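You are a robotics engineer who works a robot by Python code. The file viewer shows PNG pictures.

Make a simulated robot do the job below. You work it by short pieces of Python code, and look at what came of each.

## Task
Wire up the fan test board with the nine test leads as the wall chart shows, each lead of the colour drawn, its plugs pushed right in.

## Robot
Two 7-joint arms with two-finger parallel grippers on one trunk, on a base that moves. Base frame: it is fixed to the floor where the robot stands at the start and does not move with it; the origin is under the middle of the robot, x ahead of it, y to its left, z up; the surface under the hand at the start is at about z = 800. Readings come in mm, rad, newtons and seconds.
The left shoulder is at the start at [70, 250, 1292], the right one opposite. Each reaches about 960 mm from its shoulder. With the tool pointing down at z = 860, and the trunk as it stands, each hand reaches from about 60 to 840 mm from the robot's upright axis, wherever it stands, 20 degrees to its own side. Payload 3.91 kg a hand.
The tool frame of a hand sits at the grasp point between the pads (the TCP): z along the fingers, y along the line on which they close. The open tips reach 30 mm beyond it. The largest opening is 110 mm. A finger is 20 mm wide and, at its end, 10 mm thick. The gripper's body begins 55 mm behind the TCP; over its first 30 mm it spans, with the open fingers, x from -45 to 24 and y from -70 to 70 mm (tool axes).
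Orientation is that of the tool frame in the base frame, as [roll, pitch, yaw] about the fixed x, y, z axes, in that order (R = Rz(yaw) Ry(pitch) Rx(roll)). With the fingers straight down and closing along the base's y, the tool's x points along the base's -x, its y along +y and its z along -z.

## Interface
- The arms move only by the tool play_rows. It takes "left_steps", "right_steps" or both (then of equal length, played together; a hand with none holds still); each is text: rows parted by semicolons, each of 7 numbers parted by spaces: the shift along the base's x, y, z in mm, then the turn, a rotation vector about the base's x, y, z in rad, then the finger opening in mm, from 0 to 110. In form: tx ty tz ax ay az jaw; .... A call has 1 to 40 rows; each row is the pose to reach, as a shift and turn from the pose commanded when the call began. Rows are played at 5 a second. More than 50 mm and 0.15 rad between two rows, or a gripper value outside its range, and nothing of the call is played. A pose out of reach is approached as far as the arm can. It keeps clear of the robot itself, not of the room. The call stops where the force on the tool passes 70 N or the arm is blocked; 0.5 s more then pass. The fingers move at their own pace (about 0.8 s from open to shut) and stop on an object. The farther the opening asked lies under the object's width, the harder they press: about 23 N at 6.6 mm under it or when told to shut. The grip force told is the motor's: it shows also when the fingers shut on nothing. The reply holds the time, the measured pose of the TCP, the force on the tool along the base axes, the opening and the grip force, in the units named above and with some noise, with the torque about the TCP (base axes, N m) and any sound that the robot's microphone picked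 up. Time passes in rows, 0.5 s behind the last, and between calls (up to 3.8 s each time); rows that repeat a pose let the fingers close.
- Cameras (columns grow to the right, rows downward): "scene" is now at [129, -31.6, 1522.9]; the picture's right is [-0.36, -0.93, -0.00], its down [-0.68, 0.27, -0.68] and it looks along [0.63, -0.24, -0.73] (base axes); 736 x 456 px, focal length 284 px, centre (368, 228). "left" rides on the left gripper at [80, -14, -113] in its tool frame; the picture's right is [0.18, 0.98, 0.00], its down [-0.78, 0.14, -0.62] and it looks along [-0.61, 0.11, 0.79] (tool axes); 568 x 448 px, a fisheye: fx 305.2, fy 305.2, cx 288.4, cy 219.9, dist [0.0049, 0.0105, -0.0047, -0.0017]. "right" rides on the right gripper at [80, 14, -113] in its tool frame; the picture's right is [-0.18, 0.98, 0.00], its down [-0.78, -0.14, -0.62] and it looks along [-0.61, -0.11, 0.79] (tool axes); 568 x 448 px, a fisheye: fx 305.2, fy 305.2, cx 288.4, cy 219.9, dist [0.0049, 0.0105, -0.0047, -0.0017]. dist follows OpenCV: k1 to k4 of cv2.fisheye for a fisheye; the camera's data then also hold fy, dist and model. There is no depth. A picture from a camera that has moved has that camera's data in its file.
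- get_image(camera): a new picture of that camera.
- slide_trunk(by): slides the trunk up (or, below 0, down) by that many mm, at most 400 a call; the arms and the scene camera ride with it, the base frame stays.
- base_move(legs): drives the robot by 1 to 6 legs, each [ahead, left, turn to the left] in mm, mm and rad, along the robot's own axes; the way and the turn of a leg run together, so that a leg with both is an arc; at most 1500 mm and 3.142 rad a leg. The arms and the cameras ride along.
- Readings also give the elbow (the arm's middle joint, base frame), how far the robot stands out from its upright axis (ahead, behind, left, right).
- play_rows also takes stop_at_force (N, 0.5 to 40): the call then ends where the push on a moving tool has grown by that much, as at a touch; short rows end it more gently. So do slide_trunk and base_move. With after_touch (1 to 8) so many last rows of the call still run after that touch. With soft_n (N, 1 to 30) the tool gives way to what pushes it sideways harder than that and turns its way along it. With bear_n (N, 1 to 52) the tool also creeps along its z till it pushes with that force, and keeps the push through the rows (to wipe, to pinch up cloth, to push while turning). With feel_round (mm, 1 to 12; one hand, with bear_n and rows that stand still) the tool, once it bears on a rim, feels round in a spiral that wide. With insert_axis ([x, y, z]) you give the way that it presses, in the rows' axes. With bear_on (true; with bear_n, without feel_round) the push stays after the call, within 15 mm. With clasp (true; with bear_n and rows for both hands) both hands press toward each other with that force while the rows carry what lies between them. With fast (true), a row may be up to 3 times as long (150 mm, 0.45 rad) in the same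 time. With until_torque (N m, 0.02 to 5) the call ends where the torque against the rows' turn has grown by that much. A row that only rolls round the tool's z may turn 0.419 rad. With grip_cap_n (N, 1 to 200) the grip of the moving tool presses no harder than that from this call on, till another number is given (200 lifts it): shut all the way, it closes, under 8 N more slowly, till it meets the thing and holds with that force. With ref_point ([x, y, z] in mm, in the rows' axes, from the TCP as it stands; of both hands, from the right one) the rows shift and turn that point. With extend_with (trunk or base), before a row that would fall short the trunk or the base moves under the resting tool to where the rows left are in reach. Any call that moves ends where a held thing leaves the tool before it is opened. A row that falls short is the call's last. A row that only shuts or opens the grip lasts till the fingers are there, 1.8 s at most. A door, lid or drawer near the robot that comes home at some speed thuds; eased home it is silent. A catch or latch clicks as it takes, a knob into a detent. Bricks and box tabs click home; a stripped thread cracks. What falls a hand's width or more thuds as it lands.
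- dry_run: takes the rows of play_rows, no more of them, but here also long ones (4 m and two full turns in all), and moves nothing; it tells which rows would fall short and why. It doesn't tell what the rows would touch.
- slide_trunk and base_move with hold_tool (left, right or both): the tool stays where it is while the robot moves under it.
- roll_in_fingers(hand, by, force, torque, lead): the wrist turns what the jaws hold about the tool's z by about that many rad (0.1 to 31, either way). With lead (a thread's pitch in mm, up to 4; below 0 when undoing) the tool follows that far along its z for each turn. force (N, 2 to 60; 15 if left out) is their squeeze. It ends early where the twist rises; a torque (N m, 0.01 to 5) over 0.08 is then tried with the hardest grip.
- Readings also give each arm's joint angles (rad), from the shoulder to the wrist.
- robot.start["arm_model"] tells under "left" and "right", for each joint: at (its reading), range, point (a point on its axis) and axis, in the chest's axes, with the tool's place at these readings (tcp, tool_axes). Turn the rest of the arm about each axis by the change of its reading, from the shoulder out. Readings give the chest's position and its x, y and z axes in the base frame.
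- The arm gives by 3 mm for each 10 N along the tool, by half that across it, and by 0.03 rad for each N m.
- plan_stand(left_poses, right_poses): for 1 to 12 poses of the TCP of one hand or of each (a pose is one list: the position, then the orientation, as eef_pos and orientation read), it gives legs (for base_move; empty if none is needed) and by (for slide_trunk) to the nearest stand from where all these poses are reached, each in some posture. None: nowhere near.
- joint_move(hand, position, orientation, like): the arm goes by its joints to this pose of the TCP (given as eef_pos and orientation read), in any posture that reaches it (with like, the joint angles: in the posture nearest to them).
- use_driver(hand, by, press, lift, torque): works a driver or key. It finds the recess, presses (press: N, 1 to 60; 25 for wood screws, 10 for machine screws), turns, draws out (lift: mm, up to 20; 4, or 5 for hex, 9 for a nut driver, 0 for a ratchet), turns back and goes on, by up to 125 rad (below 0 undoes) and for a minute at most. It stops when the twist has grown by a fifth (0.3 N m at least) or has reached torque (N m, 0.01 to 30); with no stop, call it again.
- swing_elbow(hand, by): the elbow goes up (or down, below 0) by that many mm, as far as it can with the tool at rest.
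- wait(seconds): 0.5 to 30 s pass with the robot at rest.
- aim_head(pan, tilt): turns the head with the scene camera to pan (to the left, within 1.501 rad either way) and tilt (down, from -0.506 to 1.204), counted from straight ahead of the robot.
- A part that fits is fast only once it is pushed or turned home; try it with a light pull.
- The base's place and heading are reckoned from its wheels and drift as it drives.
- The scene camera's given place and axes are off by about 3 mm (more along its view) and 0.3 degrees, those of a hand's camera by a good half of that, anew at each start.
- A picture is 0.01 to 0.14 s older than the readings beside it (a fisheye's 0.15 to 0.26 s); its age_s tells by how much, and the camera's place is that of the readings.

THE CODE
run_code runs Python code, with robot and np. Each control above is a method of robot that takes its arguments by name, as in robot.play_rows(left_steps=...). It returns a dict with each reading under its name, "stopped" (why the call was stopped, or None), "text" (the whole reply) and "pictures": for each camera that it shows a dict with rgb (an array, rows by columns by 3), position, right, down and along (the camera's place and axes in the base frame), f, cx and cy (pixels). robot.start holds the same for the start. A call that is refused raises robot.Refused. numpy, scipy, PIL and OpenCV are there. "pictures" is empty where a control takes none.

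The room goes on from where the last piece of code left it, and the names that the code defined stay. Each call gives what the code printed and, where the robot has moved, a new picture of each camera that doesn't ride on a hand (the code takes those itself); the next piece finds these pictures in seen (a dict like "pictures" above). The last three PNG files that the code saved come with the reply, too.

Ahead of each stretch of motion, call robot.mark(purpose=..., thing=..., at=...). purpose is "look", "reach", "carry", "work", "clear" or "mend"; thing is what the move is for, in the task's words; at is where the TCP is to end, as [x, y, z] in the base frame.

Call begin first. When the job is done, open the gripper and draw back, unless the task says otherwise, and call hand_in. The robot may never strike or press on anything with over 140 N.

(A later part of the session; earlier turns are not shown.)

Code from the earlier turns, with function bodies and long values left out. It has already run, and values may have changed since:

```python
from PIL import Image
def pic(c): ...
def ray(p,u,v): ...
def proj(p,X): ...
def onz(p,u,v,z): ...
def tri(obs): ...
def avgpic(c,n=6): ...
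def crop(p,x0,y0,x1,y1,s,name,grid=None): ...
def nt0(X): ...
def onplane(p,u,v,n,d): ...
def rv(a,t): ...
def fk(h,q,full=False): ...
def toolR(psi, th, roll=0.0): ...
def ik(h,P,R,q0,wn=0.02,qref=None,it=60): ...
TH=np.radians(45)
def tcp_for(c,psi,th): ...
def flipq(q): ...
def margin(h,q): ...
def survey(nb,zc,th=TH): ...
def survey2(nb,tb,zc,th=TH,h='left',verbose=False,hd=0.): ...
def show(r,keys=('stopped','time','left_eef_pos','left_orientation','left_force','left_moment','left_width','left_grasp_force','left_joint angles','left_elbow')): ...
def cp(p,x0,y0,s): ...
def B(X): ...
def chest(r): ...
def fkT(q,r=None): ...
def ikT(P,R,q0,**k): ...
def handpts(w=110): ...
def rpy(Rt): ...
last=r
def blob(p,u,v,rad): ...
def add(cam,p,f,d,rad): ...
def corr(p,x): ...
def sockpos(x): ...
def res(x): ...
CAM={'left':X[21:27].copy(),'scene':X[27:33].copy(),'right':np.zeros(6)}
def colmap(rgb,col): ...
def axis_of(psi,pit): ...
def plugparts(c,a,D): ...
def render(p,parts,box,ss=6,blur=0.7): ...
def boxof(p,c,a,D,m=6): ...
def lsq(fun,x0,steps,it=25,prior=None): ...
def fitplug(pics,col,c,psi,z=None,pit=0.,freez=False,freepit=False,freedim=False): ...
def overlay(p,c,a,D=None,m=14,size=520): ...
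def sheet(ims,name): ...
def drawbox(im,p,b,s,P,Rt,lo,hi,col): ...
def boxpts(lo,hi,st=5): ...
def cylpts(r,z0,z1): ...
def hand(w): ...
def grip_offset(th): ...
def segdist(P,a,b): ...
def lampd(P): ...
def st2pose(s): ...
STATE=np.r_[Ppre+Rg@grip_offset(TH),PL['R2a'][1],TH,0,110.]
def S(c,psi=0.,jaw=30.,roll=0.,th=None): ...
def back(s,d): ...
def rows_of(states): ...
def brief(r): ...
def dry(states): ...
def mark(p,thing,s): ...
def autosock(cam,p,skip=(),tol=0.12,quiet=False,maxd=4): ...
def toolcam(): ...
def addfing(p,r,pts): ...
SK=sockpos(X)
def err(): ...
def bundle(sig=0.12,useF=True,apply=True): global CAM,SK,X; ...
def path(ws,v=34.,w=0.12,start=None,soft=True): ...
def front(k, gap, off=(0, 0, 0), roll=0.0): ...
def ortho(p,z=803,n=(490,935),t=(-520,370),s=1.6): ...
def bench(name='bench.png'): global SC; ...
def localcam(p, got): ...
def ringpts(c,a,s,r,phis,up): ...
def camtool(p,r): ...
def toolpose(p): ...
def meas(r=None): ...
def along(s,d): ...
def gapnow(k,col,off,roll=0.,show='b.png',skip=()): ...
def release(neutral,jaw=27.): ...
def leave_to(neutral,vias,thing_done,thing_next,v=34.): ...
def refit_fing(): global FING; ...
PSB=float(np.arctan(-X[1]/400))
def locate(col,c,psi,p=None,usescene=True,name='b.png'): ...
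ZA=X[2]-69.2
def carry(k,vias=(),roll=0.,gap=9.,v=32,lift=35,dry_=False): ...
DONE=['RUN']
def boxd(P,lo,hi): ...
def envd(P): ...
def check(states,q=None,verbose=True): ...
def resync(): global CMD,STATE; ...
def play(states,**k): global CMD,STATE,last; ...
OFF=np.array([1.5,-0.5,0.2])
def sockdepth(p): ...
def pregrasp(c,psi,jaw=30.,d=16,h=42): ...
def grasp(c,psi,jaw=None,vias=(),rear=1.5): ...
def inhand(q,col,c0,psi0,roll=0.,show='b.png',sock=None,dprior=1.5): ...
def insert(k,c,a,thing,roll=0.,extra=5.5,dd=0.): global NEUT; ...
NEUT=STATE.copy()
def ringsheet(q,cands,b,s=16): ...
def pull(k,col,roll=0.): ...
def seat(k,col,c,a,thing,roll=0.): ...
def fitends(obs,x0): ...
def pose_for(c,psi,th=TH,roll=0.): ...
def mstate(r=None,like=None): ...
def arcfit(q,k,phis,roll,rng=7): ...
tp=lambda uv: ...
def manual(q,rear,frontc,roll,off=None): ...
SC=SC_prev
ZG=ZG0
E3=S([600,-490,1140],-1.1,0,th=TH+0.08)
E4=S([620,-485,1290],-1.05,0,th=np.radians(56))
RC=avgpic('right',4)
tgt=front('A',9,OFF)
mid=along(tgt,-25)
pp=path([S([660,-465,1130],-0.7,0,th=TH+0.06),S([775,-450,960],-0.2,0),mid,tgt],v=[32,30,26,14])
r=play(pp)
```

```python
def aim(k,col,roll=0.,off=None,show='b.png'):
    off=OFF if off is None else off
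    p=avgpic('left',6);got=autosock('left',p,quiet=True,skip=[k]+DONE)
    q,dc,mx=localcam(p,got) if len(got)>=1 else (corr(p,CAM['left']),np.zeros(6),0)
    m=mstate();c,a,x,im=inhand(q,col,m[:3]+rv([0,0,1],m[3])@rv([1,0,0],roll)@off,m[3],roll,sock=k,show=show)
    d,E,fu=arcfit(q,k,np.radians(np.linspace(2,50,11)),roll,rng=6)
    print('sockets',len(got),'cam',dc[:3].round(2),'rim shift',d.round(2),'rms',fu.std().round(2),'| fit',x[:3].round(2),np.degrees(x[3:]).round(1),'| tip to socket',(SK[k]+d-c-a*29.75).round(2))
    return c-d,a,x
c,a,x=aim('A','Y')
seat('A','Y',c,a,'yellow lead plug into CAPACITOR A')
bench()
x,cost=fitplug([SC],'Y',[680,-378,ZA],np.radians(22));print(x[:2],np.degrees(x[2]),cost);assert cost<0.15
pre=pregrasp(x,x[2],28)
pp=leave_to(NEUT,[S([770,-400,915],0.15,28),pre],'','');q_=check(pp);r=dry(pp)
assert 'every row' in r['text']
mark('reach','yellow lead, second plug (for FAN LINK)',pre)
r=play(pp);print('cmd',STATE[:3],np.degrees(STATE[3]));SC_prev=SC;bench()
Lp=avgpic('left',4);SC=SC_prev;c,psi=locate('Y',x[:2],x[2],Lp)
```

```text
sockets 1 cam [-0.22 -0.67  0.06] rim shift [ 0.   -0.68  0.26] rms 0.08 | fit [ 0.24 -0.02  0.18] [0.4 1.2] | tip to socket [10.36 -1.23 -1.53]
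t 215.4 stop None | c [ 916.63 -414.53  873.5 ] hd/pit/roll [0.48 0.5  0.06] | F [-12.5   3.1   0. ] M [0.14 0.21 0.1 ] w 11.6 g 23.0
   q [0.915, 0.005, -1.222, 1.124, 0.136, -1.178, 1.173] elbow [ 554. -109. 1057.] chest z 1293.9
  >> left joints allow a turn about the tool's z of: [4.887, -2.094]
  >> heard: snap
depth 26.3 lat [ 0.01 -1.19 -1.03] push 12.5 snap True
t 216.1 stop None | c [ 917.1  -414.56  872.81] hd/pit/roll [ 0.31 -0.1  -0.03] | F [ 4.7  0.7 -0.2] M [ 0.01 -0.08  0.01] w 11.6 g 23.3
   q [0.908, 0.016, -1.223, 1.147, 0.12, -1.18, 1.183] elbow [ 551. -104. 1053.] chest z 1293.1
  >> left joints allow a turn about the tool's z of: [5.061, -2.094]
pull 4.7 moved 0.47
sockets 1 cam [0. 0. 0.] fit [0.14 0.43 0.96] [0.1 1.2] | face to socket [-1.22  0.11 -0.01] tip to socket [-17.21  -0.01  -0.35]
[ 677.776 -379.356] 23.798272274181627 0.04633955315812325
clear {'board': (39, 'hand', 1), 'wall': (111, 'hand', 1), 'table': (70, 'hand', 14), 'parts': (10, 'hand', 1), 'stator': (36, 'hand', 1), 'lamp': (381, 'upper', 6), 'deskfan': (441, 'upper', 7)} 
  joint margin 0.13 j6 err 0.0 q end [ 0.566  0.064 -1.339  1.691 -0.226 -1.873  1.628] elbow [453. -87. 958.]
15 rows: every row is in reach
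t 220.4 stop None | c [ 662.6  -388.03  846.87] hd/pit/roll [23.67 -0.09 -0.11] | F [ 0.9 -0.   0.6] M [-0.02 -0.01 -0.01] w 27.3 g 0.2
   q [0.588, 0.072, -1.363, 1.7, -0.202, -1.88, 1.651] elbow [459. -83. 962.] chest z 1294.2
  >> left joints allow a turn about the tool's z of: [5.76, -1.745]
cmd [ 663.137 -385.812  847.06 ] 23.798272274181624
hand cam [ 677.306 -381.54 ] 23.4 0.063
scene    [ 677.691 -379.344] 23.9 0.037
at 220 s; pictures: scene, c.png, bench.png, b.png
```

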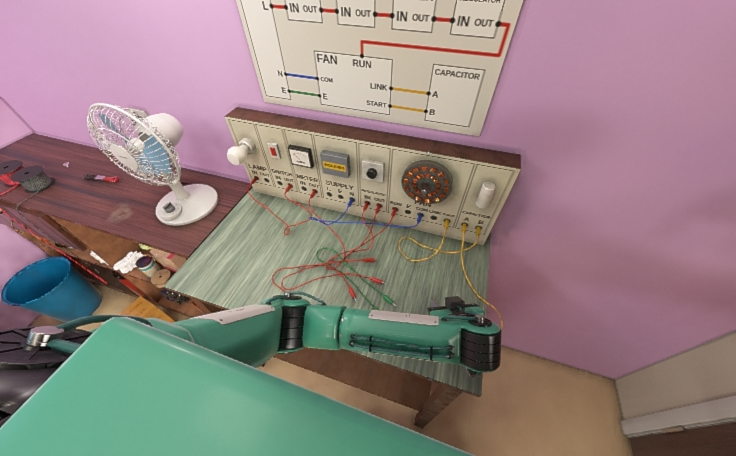

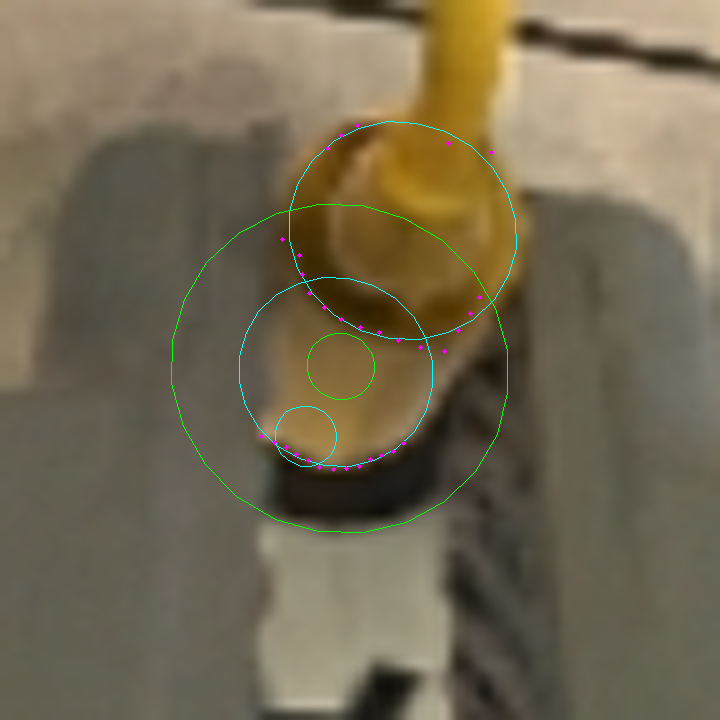

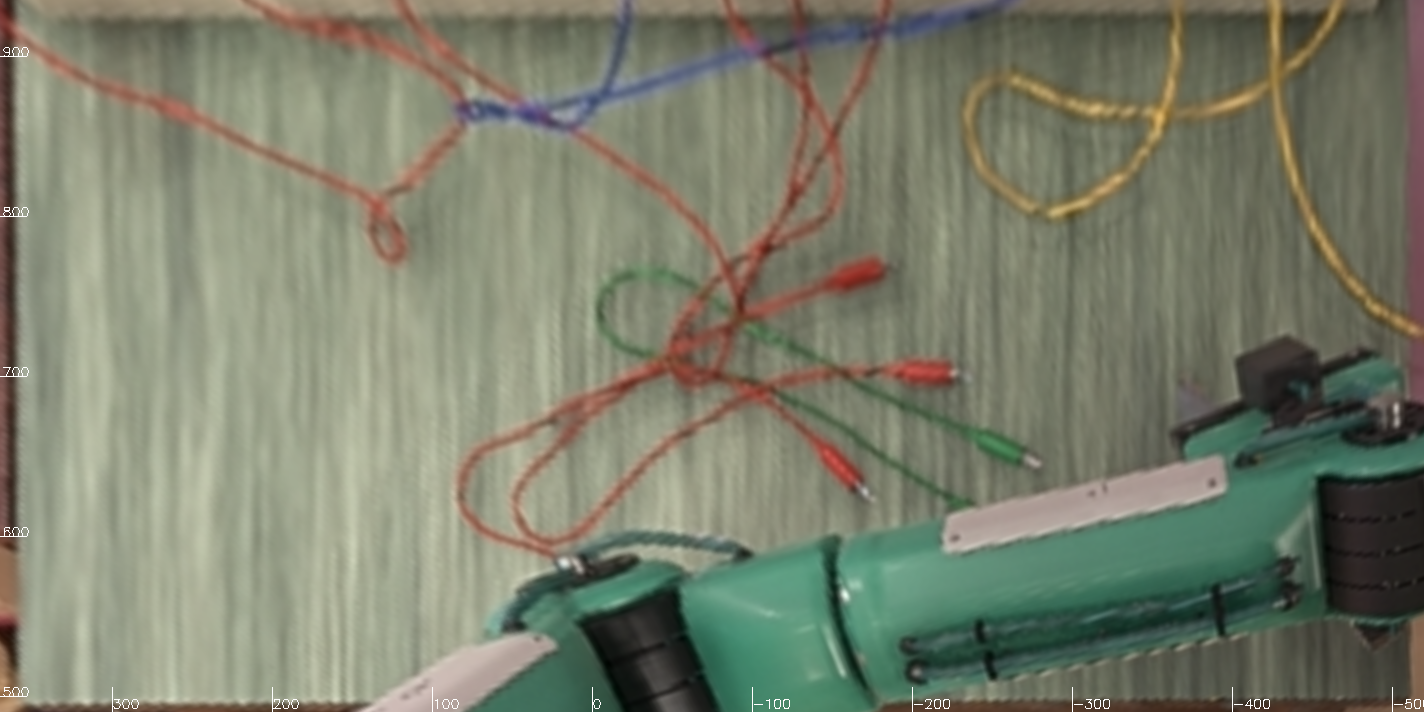

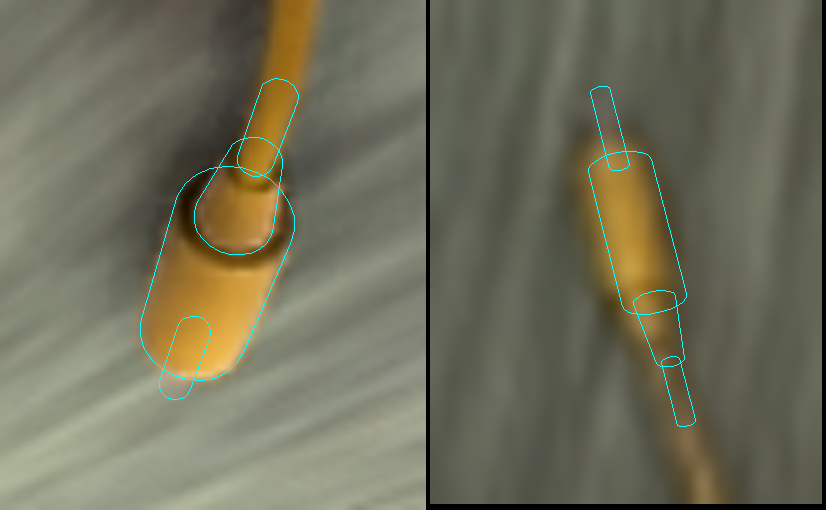

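```python
check(path([S([678,-380,ZG],psi,28)]))
r=grasp([678.4,-380.0],np.radians(23.5))
assert 10<r['left_width']<13
tgt=front('LINK',9,OFF);up=STATE.copy();up[2]+=35
mid=along(tgt,-25);mid[2]+=8
pp=path([up,S([780,-340,905],0.12,0),mid,tgt],v=[22,32,26,14]);check(pp)
mark('carry','yellow lead plug to FAN LINK',tgt)
r=play(pp);print('cmd',STATE[:3])
c,a,x=aim('LINK','Y');crop(avgpic('left',3),0,0,568,300,2,'a.png')
```

```text
clear {'board': (262, 'hand', 3), 'wall': (334, 'hand', 3), 'table': (28, 'hand', 4), 'parts': (248, 'hand', 4), 'stator': (261, 'hand', 3), 'lamp': (448, 'upper', 0), 'deskfan': (488, 'upper', 0)} 
  joint margin 0.15 j6 err 0.0 q end [ 0.547  0.075 -1.344  1.585 -0.234 -1.75   1.657] elbow [446. -82. 955.]
t 222.1 stop None | c [ 676.11 -381.44  805.93] hd/pit/roll [23.11 -0.12  0.28] | F [-0.1 -1.   0.7] M [-0.01 -0.03  0.01] w 11.3 g 22.8
   q [0.574, 0.086, -1.379, 1.604, -0.206, -1.772, 1.682] elbow [455. -74. 959.] chest z 1291.9
  >> left joints allow a turn about the tool's z of: [5.76, -1.745]
clear {'board': (65, 'hand', 13), 'wall': (137, 'hand', 13), 'table': (36, 'hand', 0), 'parts': (65, 'hand', 13), 'stator': (42, 'hand', 12), 'lamp': (340, 'upper', 9), 'deskfan': (378, 'upper', 8)} 
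  joint margin 0.17 j6 err 0.0 q end [ 0.844  0.248 -1.194  1.413  0.153 -1.213  1.154] elbow [ 531.  -13. 1037.]
t 225.1 stop None | c [ 889.35 -320.41  875.64] hd/pit/roll [0.03 0.09 0.21] | F [-0.6  0.4  0.1] M [-0.02 -0.01 -0.01] w 11.3 g 23.2
   q [0.867, 0.265, -1.23, 1.433, 0.171, -1.218, 1.18] elbow [ 535.   -9. 1045.] chest z 1291.9
  >> left joints allow a turn about the tool's z of: [5.236, -2.443]
cmd [ 890.511 -320.465  874.06 ]
sockets 1 cam [ 0.06 -0.94 -0.07] rim shift [ 0.   -0.73  0.42] rms 0.08 | fit [-0.4  -0.12 -1.04] [1.7 0.1] | tip to socket [10.59 -1.37 -0.19]
at 225 s; pictures: scene, b.png, a.png
```

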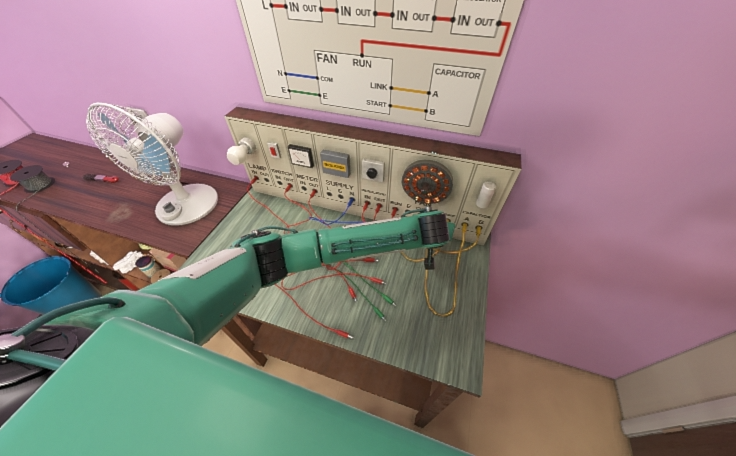

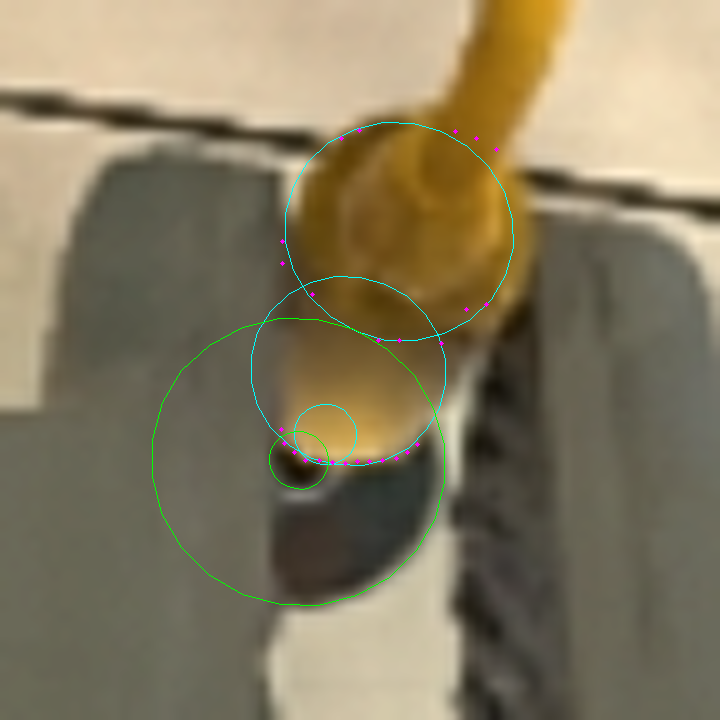

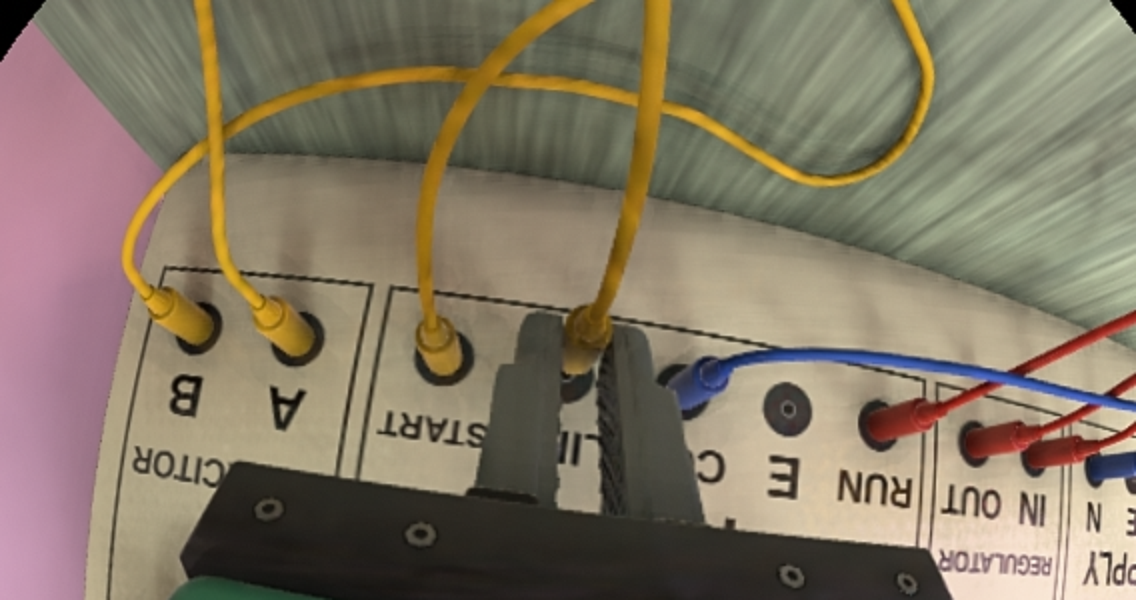

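```python
import inspect
print(STATE, DONE)
print(c,a)
c,a,x=aim('LINK','Y',0)
print(c,a)
```

```text
[ 890.511 -320.465  874.06     0.005    0.785    0.       0.   ] ['RUN', 'REG_OUT', 'REG_IN', 'MET_OUT', 'N', 'COM', 'B', 'START', 'SW_OUT', 'LAMP_IN', 'A']
[ 890.439 -320.297  874.382] [1.    0.031 0.002]
sockets 1 cam [ 0.06 -0.95 -0.07] rim shift [ 0.   -0.73  0.42] rms 0.08 | fit [-0.27 -0.1  -1.06] [1.7 0.1] | tip to socket [10.46 -1.35 -0.15]
[ 890.57  -320.28   874.368] [1.    0.03  0.001]
at 225 s; pictures: b.png
```

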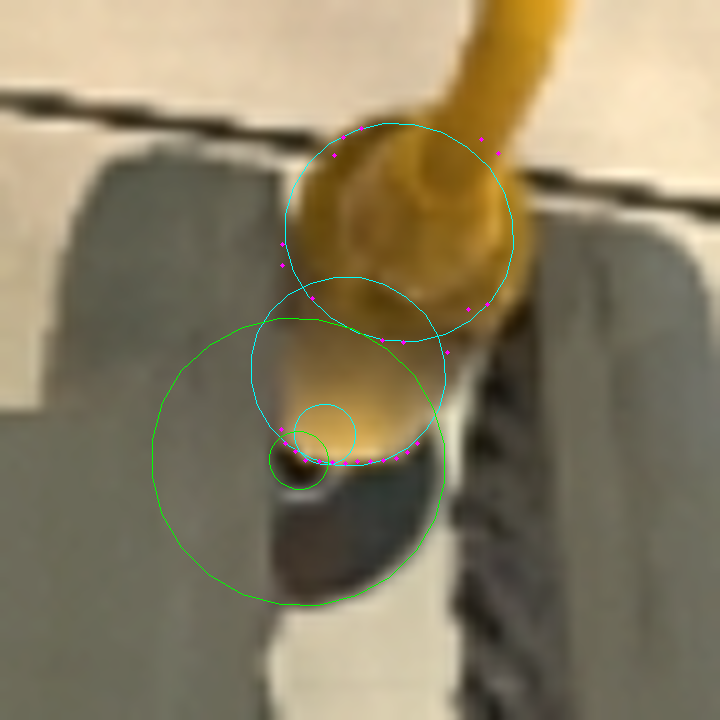

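```python
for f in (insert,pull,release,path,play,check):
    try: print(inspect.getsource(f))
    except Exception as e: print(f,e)
a=axis_of(PSB,0); c=c.copy(); c[1]-=0.1
seat('LINK','Y',c,a,'yellow lead plug into FAN LINK')
print(DONE)
```

```text
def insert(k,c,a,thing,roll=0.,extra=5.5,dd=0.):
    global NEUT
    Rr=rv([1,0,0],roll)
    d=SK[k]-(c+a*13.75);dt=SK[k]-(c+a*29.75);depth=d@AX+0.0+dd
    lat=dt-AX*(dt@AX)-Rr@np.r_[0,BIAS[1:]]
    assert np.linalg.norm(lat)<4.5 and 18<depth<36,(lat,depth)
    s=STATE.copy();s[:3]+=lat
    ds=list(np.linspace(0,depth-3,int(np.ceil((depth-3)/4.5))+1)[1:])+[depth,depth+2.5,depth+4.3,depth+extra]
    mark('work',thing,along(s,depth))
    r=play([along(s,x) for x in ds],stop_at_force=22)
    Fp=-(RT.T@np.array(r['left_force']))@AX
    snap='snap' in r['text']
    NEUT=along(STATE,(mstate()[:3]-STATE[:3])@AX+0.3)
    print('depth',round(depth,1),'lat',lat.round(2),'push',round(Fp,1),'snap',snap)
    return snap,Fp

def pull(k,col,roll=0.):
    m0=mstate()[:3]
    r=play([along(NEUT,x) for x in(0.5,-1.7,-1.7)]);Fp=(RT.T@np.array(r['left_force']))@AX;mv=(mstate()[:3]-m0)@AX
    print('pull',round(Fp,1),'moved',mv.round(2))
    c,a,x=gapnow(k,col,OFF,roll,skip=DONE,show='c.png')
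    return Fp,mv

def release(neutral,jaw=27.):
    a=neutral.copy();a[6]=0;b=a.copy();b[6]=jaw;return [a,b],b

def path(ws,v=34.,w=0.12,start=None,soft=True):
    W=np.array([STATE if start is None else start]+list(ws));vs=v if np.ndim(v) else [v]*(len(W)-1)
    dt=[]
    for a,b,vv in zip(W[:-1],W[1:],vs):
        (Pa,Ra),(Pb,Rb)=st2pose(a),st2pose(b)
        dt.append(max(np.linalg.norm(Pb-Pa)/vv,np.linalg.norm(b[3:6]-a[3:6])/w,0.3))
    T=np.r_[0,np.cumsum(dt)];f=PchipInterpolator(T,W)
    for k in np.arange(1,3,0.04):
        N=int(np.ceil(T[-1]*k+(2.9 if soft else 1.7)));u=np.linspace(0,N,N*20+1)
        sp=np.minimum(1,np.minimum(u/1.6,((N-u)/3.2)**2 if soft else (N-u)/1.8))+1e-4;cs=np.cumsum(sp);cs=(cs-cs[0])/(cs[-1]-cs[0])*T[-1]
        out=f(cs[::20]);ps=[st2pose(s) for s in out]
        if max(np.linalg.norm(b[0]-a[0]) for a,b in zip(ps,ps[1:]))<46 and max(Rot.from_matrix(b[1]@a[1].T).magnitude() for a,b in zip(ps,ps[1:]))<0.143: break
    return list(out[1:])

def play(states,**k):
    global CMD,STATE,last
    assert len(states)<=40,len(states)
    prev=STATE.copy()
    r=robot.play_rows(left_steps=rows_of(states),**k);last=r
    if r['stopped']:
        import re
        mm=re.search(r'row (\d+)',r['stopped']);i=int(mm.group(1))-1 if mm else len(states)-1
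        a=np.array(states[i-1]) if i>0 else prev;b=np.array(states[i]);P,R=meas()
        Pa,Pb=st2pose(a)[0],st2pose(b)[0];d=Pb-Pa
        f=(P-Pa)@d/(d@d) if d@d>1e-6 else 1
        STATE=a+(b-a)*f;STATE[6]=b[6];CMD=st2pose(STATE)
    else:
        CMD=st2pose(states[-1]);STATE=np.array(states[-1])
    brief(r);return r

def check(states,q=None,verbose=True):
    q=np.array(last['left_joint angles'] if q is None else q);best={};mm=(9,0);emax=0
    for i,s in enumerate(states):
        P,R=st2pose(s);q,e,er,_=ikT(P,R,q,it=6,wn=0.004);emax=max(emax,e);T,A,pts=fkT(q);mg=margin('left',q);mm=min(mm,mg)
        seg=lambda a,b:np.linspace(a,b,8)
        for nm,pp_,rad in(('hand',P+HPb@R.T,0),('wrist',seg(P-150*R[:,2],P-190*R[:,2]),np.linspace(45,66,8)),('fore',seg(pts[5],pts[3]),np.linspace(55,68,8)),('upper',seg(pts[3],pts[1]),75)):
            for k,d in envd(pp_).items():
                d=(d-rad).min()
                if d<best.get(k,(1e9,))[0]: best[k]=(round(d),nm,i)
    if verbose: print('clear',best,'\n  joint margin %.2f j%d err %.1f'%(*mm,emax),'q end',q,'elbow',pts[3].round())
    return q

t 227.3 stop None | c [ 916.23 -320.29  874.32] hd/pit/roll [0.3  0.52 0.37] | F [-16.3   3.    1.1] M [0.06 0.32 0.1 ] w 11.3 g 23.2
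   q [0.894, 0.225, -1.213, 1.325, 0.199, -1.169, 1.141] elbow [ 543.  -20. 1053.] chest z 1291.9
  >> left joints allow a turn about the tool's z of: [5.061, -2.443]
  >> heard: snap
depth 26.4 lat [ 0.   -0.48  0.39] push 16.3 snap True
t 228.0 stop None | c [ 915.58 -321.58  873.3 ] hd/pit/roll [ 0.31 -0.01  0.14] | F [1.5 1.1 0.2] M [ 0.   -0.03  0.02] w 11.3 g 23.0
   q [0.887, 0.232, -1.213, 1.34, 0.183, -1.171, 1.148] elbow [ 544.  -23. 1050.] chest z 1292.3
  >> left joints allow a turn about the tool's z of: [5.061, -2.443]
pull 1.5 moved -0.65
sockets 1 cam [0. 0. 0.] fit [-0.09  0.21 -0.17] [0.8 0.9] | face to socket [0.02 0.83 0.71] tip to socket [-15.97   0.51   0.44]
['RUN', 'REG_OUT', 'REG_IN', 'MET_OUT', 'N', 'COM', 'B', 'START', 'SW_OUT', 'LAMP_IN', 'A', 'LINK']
at 228 s; pictures: scene, c.png
```

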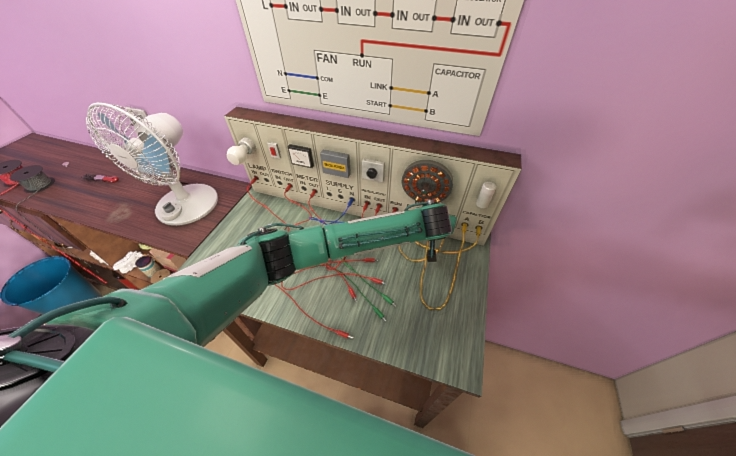

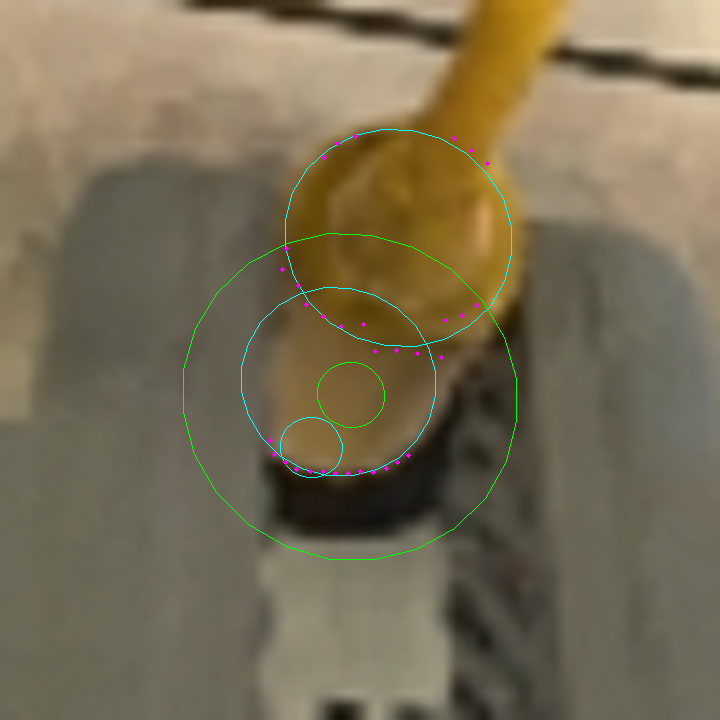

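```python
bench()
crop(SC,230,170,500,360,4,'a.png')
```

```text
at 228 s; pictures: bench.png, a.png
```

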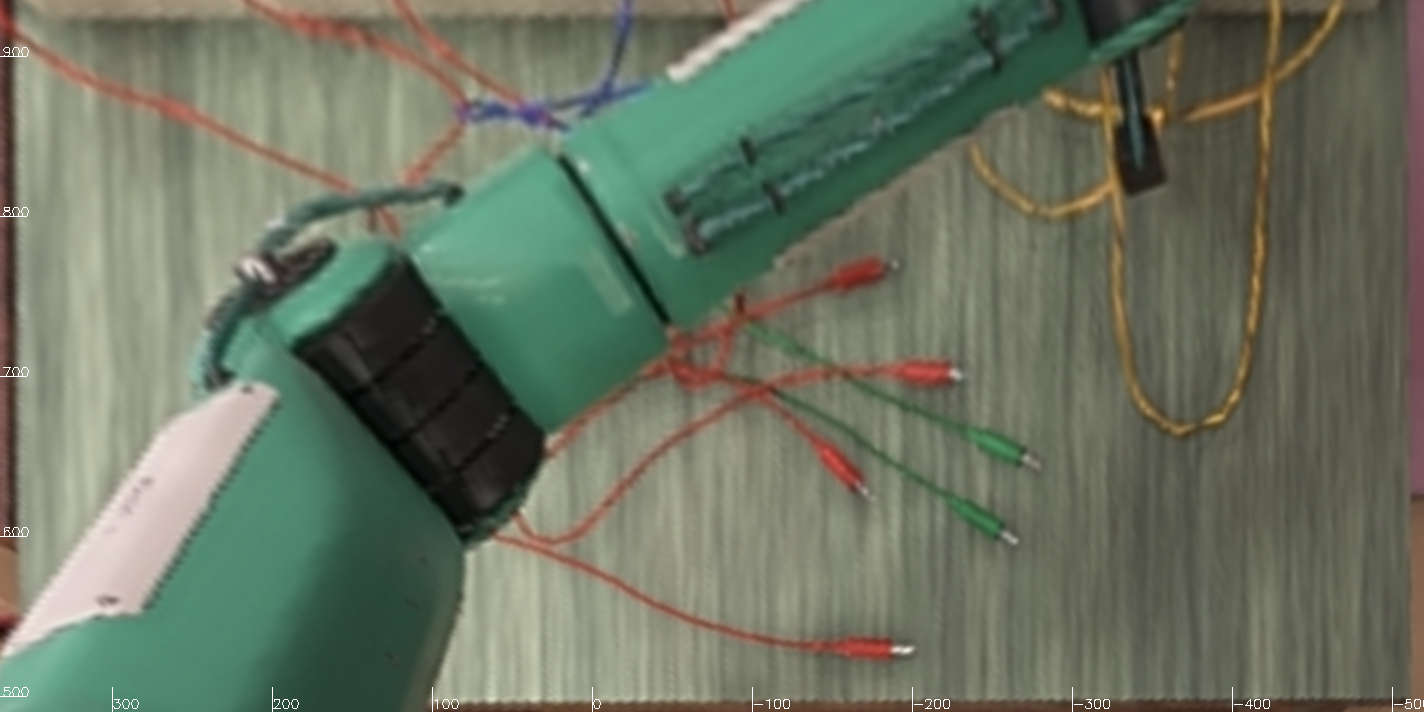

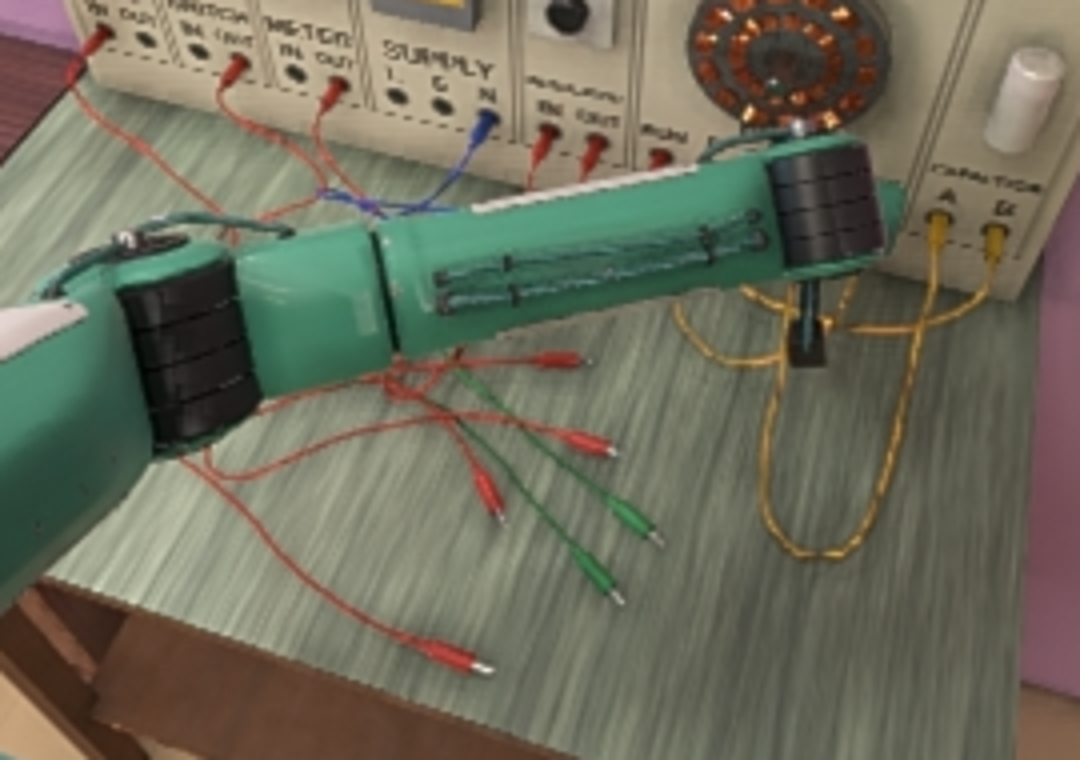

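```python
XP={}
for nm,col,n_,t_,ps in (('R3a','R',765,-165,-70),('R3b','R',703,-208,-92),('R4a','R',640,-155,-140),('R4b','R',530,-170,-92),('Ga','G',658,-253,-120),('Gb','G',612,-243,-123)):
    x,cost=fitplug([SC],col,[n_,t_,ZA],np.radians(ps));XP[nm]=x
    print(nm,x[:2].round(1),np.degrees(x[2]).round(1),round(cost,3))
for nm in ('R4a','R3a','R4b','R3b'):
    x=XP[nm];pre=pregrasp(x,x[2],28)
    v1=S([(850+pre[0])/2,(-321+pre[1])/2,905],x[2]*0.5,28)
    pp=leave_to(NEUT,[v1,pre],'','')
    g=S(np.r_[x[:2],ZG],x[2],28)
    print(nm,len(pp));check(pp+[g,g])
print(robot.start['arm_model']['left'])
print(nt0(np.array(last['chest_position'])) if 'chest_position' in last else [k for k in last if 'chest' in k])
```

```text
R3a [ 764.1 -166.9] -69.9 0.017
R3b [ 702.1 -209. ] -91.9 0.023
R4a [ 644.3 -154.3] -135.2 0.026
R4b [ 530.  -172.3] -92.8 0.023
Ga [ 656.1 -253.9] -115.0 0.063
Gb [ 611.4 -241.9] -122.1 0.094
R4a 30
clear {'board': (39, 'hand', 1), 'wall': (111, 'hand', 1), 'table': (28, 'hand', 30), 'parts': (47, 'hand', 1), 'stator': (17, 'hand', 0), 'lamp': (229, 'fore', 27), 'deskfan': (242, 'upper', 17)} 
  joint margin 0.60 j6 err 0.0 q end [ 0.924  0.739 -1.441  1.396  1.947 -1.356 -1.896] elbow [ 484.  163. 1108.]
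R3a 19
clear {'board': (39, 'hand', 1), 'wall': (111, 'hand', 1), 'table': (28, 'hand', 19), 'parts': (47, 'hand', 1), 'stator': (17, 'hand', 0), 'lamp': (239, 'fore', 18), 'deskfan': (243, 'upper', 14)} 
  joint margin 0.62 j2 err 0.0 q end [ 0.906  0.849 -1.481  1.53   1.805 -0.521 -0.946] elbow [ 457.  195. 1121.]
R4b 23
clear {'board': (39, 'hand', 1), 'wall': (111, 'hand', 1), 'table': (28, 'hand', 23), 'parts': (47, 'hand', 1), 'stator': (17, 'hand', 0), 'lamp': (309, 'upper', 8), 'deskfan': (255, 'upper', 13)} 
  joint margin 0.37 j4 err 0.0 q end [ 0.918  1.094 -1.786  1.991  1.758 -0.444 -1.176] elbow [ 393.  255. 1167.]
R3b 23
clear {'board': (39, 'hand', 1), 'wall': (111, 'hand', 1), 'table': (28, 'hand', 23), 'parts': (47, 'hand', 1), 'stator': (17, 'hand', 0), 'lamp': (255, 'fore', 21), 'deskfan': (242, 'upper', 16)} 
  joint margin 0.62 j2 err 0.0 q end [ 0.892  0.804 -1.468  1.555  1.904 -0.748 -1.27 ] elbow [ 464.  182. 1111.]
{'at': [1.93644, 0.16808, -1.53851, 1.63328, -1.2062, 1.63747, -1.65789], 'range': [[-1.15192, 2.96706], [-0.40143, 2.56563], [-2.56563, 2.56563], [0.03491, 2.51327], [-2.86234, 2.86234], [-2.00713, 2.00713], [-3.00197, 3.00197]], 'point': [[66.0, 176.8, 0.2], [66.0, 252.4, 0.1], [176.3, 272.6, 42.7], [436.7, 299.9, 144.0], [465.5, 184.4, 159.4], [487.3, -65.7, 177.0], [487.5, -65.8, 122.0]], 'axis': [[0.0, -1.0, 0.0019], [-0.3605, 0.0018, 0.9328], [-0.9196, -0.1679, -0.3551], [0.3654, -0.0337, -0.9303], [-0.0865, 0.9938, -0.0699], [0.9962, 0.087, 0.0048], [-0.0051, 0.0029, 1.0]], 'slides': [False, False, False, False, False, False, False], 'tcp': [488.2, -66.2, -13.0], 'tool_axes': [[-1.0, 0.0, -0.0051], [0.0, 1.0, -0.0029], [0.0051, -0.0029, -1.0]]}
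['chest position', 'chest axes']
at 228 s; pictures: none, as the robot has not moved
```

```python
x=XP['R4a'];pre=pregrasp(x,x[2],28)
v1=S([760,-270,910],x[2]*0.38,28)
v2=S([680,-175,895],x[2]*0.85,28)
pp=leave_to(NEUT,[v1,v2,pre],'','')
print(len(pp));check(pp)
mark('reach','red lead plug (for SUPPLY L)',pre)
play(pp)
Lp=avgpic('left',4);Image.fromarray(Lp['rgb']).resize((1136,896),Image.BICUBIC).save('a.png')
cc,ps=locate('R',x,x[2],Lp)
```

```text
30
clear {'board': (39, 'hand', 1), 'wall': (111, 'hand', 1), 'table': (70, 'hand', 29), 'parts': (47, 'hand', 1), 'stator': (17, 'hand', 0), 'lamp': (230, 'fore', 29), 'deskfan': (242, 'upper', 18)} 
  joint margin 0.61 j6 err 0.0 q end [ 0.991  0.78  -1.442  1.44   1.987 -1.4   -1.866] elbow [ 487.  175. 1131.]
t 234.5 stop None | c [ 656.33 -142.53  847.08] hd/pit/roll [-135.27   -0.3     0.12] | F [ 1.3  0.7 -0.4] M [0.02 0.03 0.  ] w 27.0 g 0.1
   q [1.038, 0.789, -1.518, 1.443, 2.035, -1.365, -1.888] elbow [ 489.  174. 1143.] chest z 1293.0
  >> left joints allow a turn about the tool's z of: [1.047, -5.236]
hand cam [ 641.44  -155.624] -135.7 0.138
scene    [ 644.19  -154.621] -135.0 0.02
at 235 s; pictures: scene, a.png, b.png
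```

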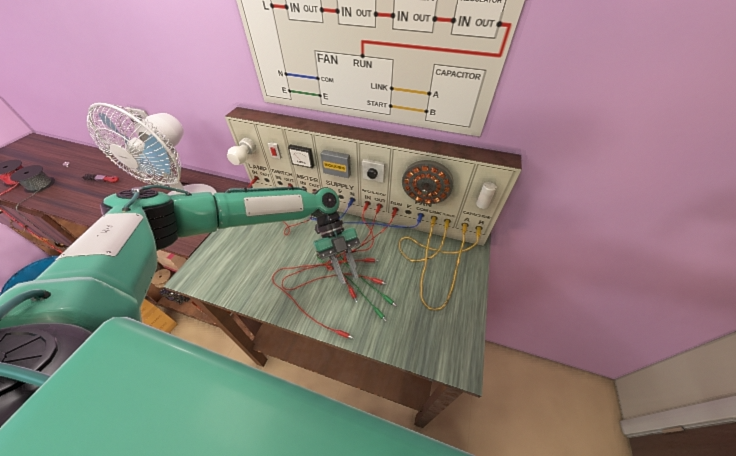

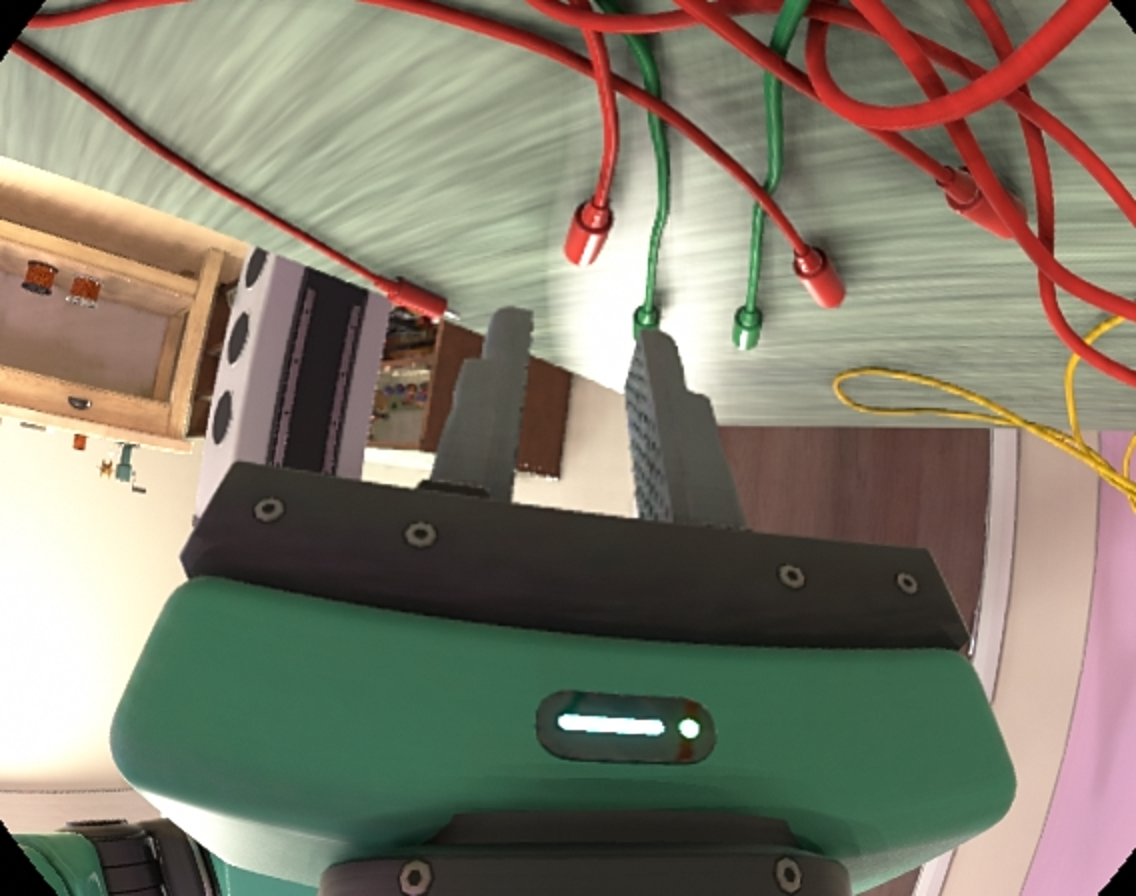

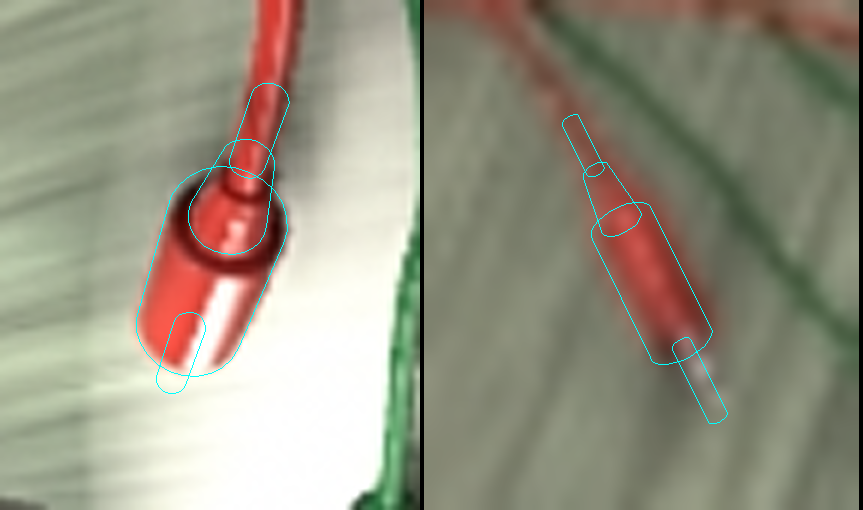

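```python
mark('reach','red lead plug (for SUPPLY L)',S([642.3,-155.3,ZG],np.radians(-135.5)))
r=grasp([642.3,-155.3],np.radians(-135.5),jaw=25)
w=r['left_opening'] if 'left_opening' in r else None
print([k for k in r if 'left' in k])
p=avgpic('left',3);Image.fromarray(p['rgb']).resize((1136,896),Image.BICUBIC).save('a.png')
tgt=front('L',9,OFF);up=STATE.copy();up[2]+=35
mid=along(tgt,-25);mid[2]+=6
pp=path([up,S([690,-125,895],np.radians(-100),0),S([795,-20,902],np.radians(-25),0),mid,tgt],v=[22,32,32,26,14])
print(len(pp));check(pp)
```

```text
t 236.4 stop None | c [ 644.6  -152.66  806.67] hd/pit/roll [-135.59   -0.07    0.2 ] | F [ 1.2 -0.4  3.3] M [-0.08 -0.03  0.  ] w 11.1 g 22.9
   q [0.995, 0.75, -1.552, 1.405, 2.018, -1.309, -1.927] elbow [ 491.  165. 1122.] chest z 1291.9
  >> left joints allow a turn about the tool's z of: [1.047, -5.236]
['left_eef_pos', 'left_orientation', 'left_force', 'left_moment', 'left_width', 'left_grasp_force', 'left_joint angles', 'left_elbow', "left joints allow a turn about the tool's z of", 'trunk travel left (down, up)']
29
clear {'board': (67, 'hand', 28), 'wall': (139, 'hand', 28), 'table': (36, 'hand', 0), 'parts': (47, 'hand', 28), 'stator': (148, 'wrist', 2), 'lamp': (181, 'hand', 28), 'deskfan': (244, 'upper', 5)} 
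  joint margin 0.66 j6 err 0.0 q end [ 0.821  0.922 -1.175  1.555  0.515 -0.759  0.934] elbow [ 428.  216. 1123.]
at 236 s; pictures: scene, a.png
```

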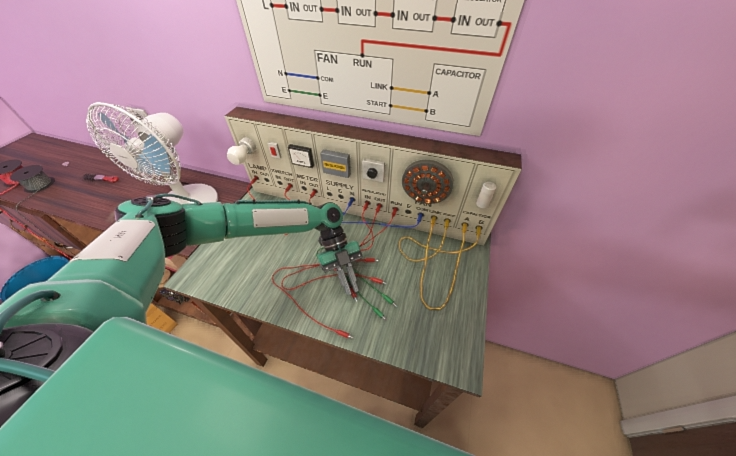

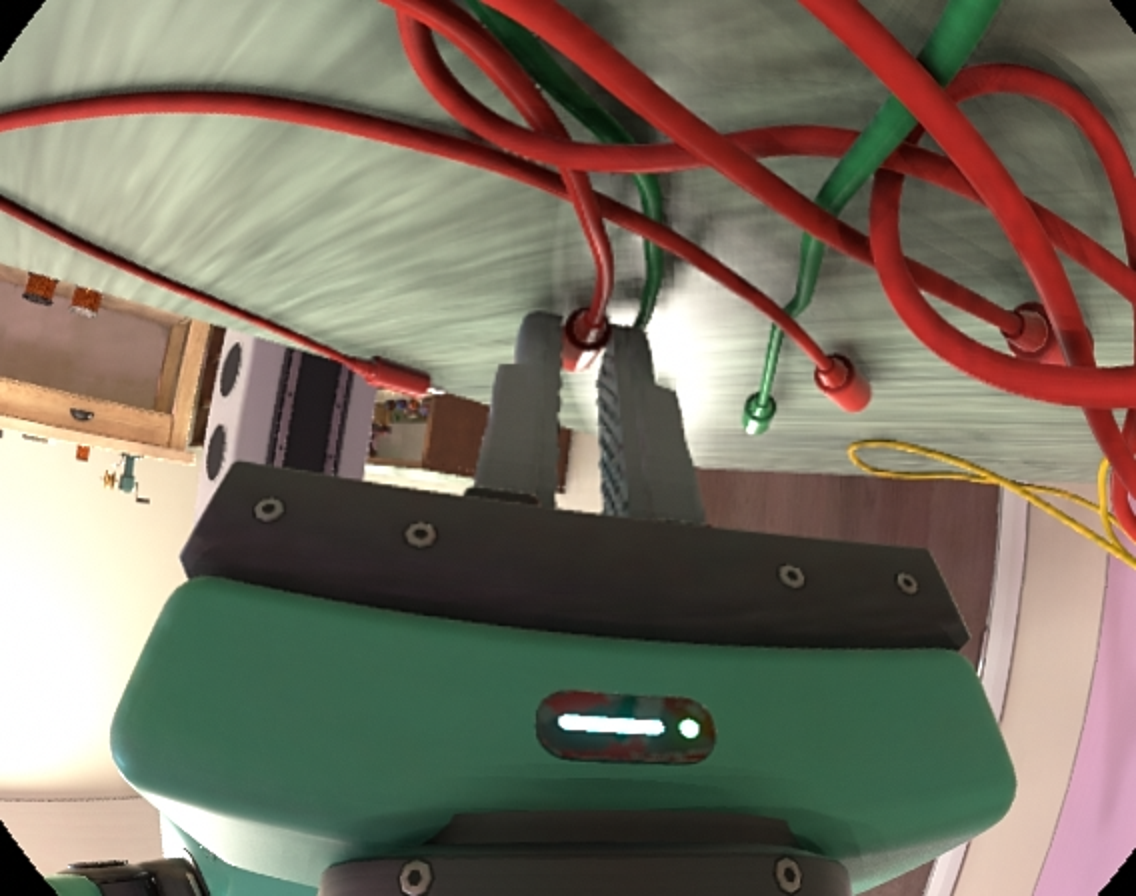

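```python
up=STATE.copy();up[2]+=22;up[:2]+=axis_of(STATE[3],0)[:2]*22
pp=path([up,S([548,-250,852],np.radians(-122),0),S([630,-185,900],np.radians(-80),0),S([790,-25,902],np.radians(-20),0),mid,tgt],v=[20,32,34,36,28,14])
print(len(pp));check(pp)
mark('carry','red lead plug to SUPPLY L',tgt)
play(pp)
c,a,x=aim('L','R',0)
bench()
```

```text
28
clear {'board': (67, 'hand', 27), 'wall': (139, 'hand', 27), 'table': (34, 'hand', 0), 'parts': (47, 'hand', 27), 'stator': (149, 'wrist', 1), 'lamp': (181, 'hand', 27), 'deskfan': (249, 'upper', 6)} 
  joint margin 0.48 j4 err 0.0 q end [ 0.756  0.903 -1.075  1.555  0.513 -0.782  0.875] elbow [ 422.  212. 1108.]
t 242.3 stop None | c [888.06  28.9  874.32] hd/pit/roll [0.22 0.08 0.02] | F [-0.1  0.9 -0.6] M [-0.01 -0.03 -0.04] w 11.1 g 23.2
   q [0.801, 0.927, -1.147, 1.566, 0.515, -0.763, 0.923] elbow [ 423.  215. 1120.] chest z 1291.4
  >> left joints allow a turn about the tool's z of: [5.061, -3.491]
sockets 3 cam [ 0.12 -0.06  0.34] rim shift [-0.    0.03  0.04] rms 0.09 | fit [-0.03  0.37 -0.79] [-0.8 -1.3] | tip to socket [9.64 1.05 1.22]
at 242 s; pictures: scene, b.png, bench.png
```

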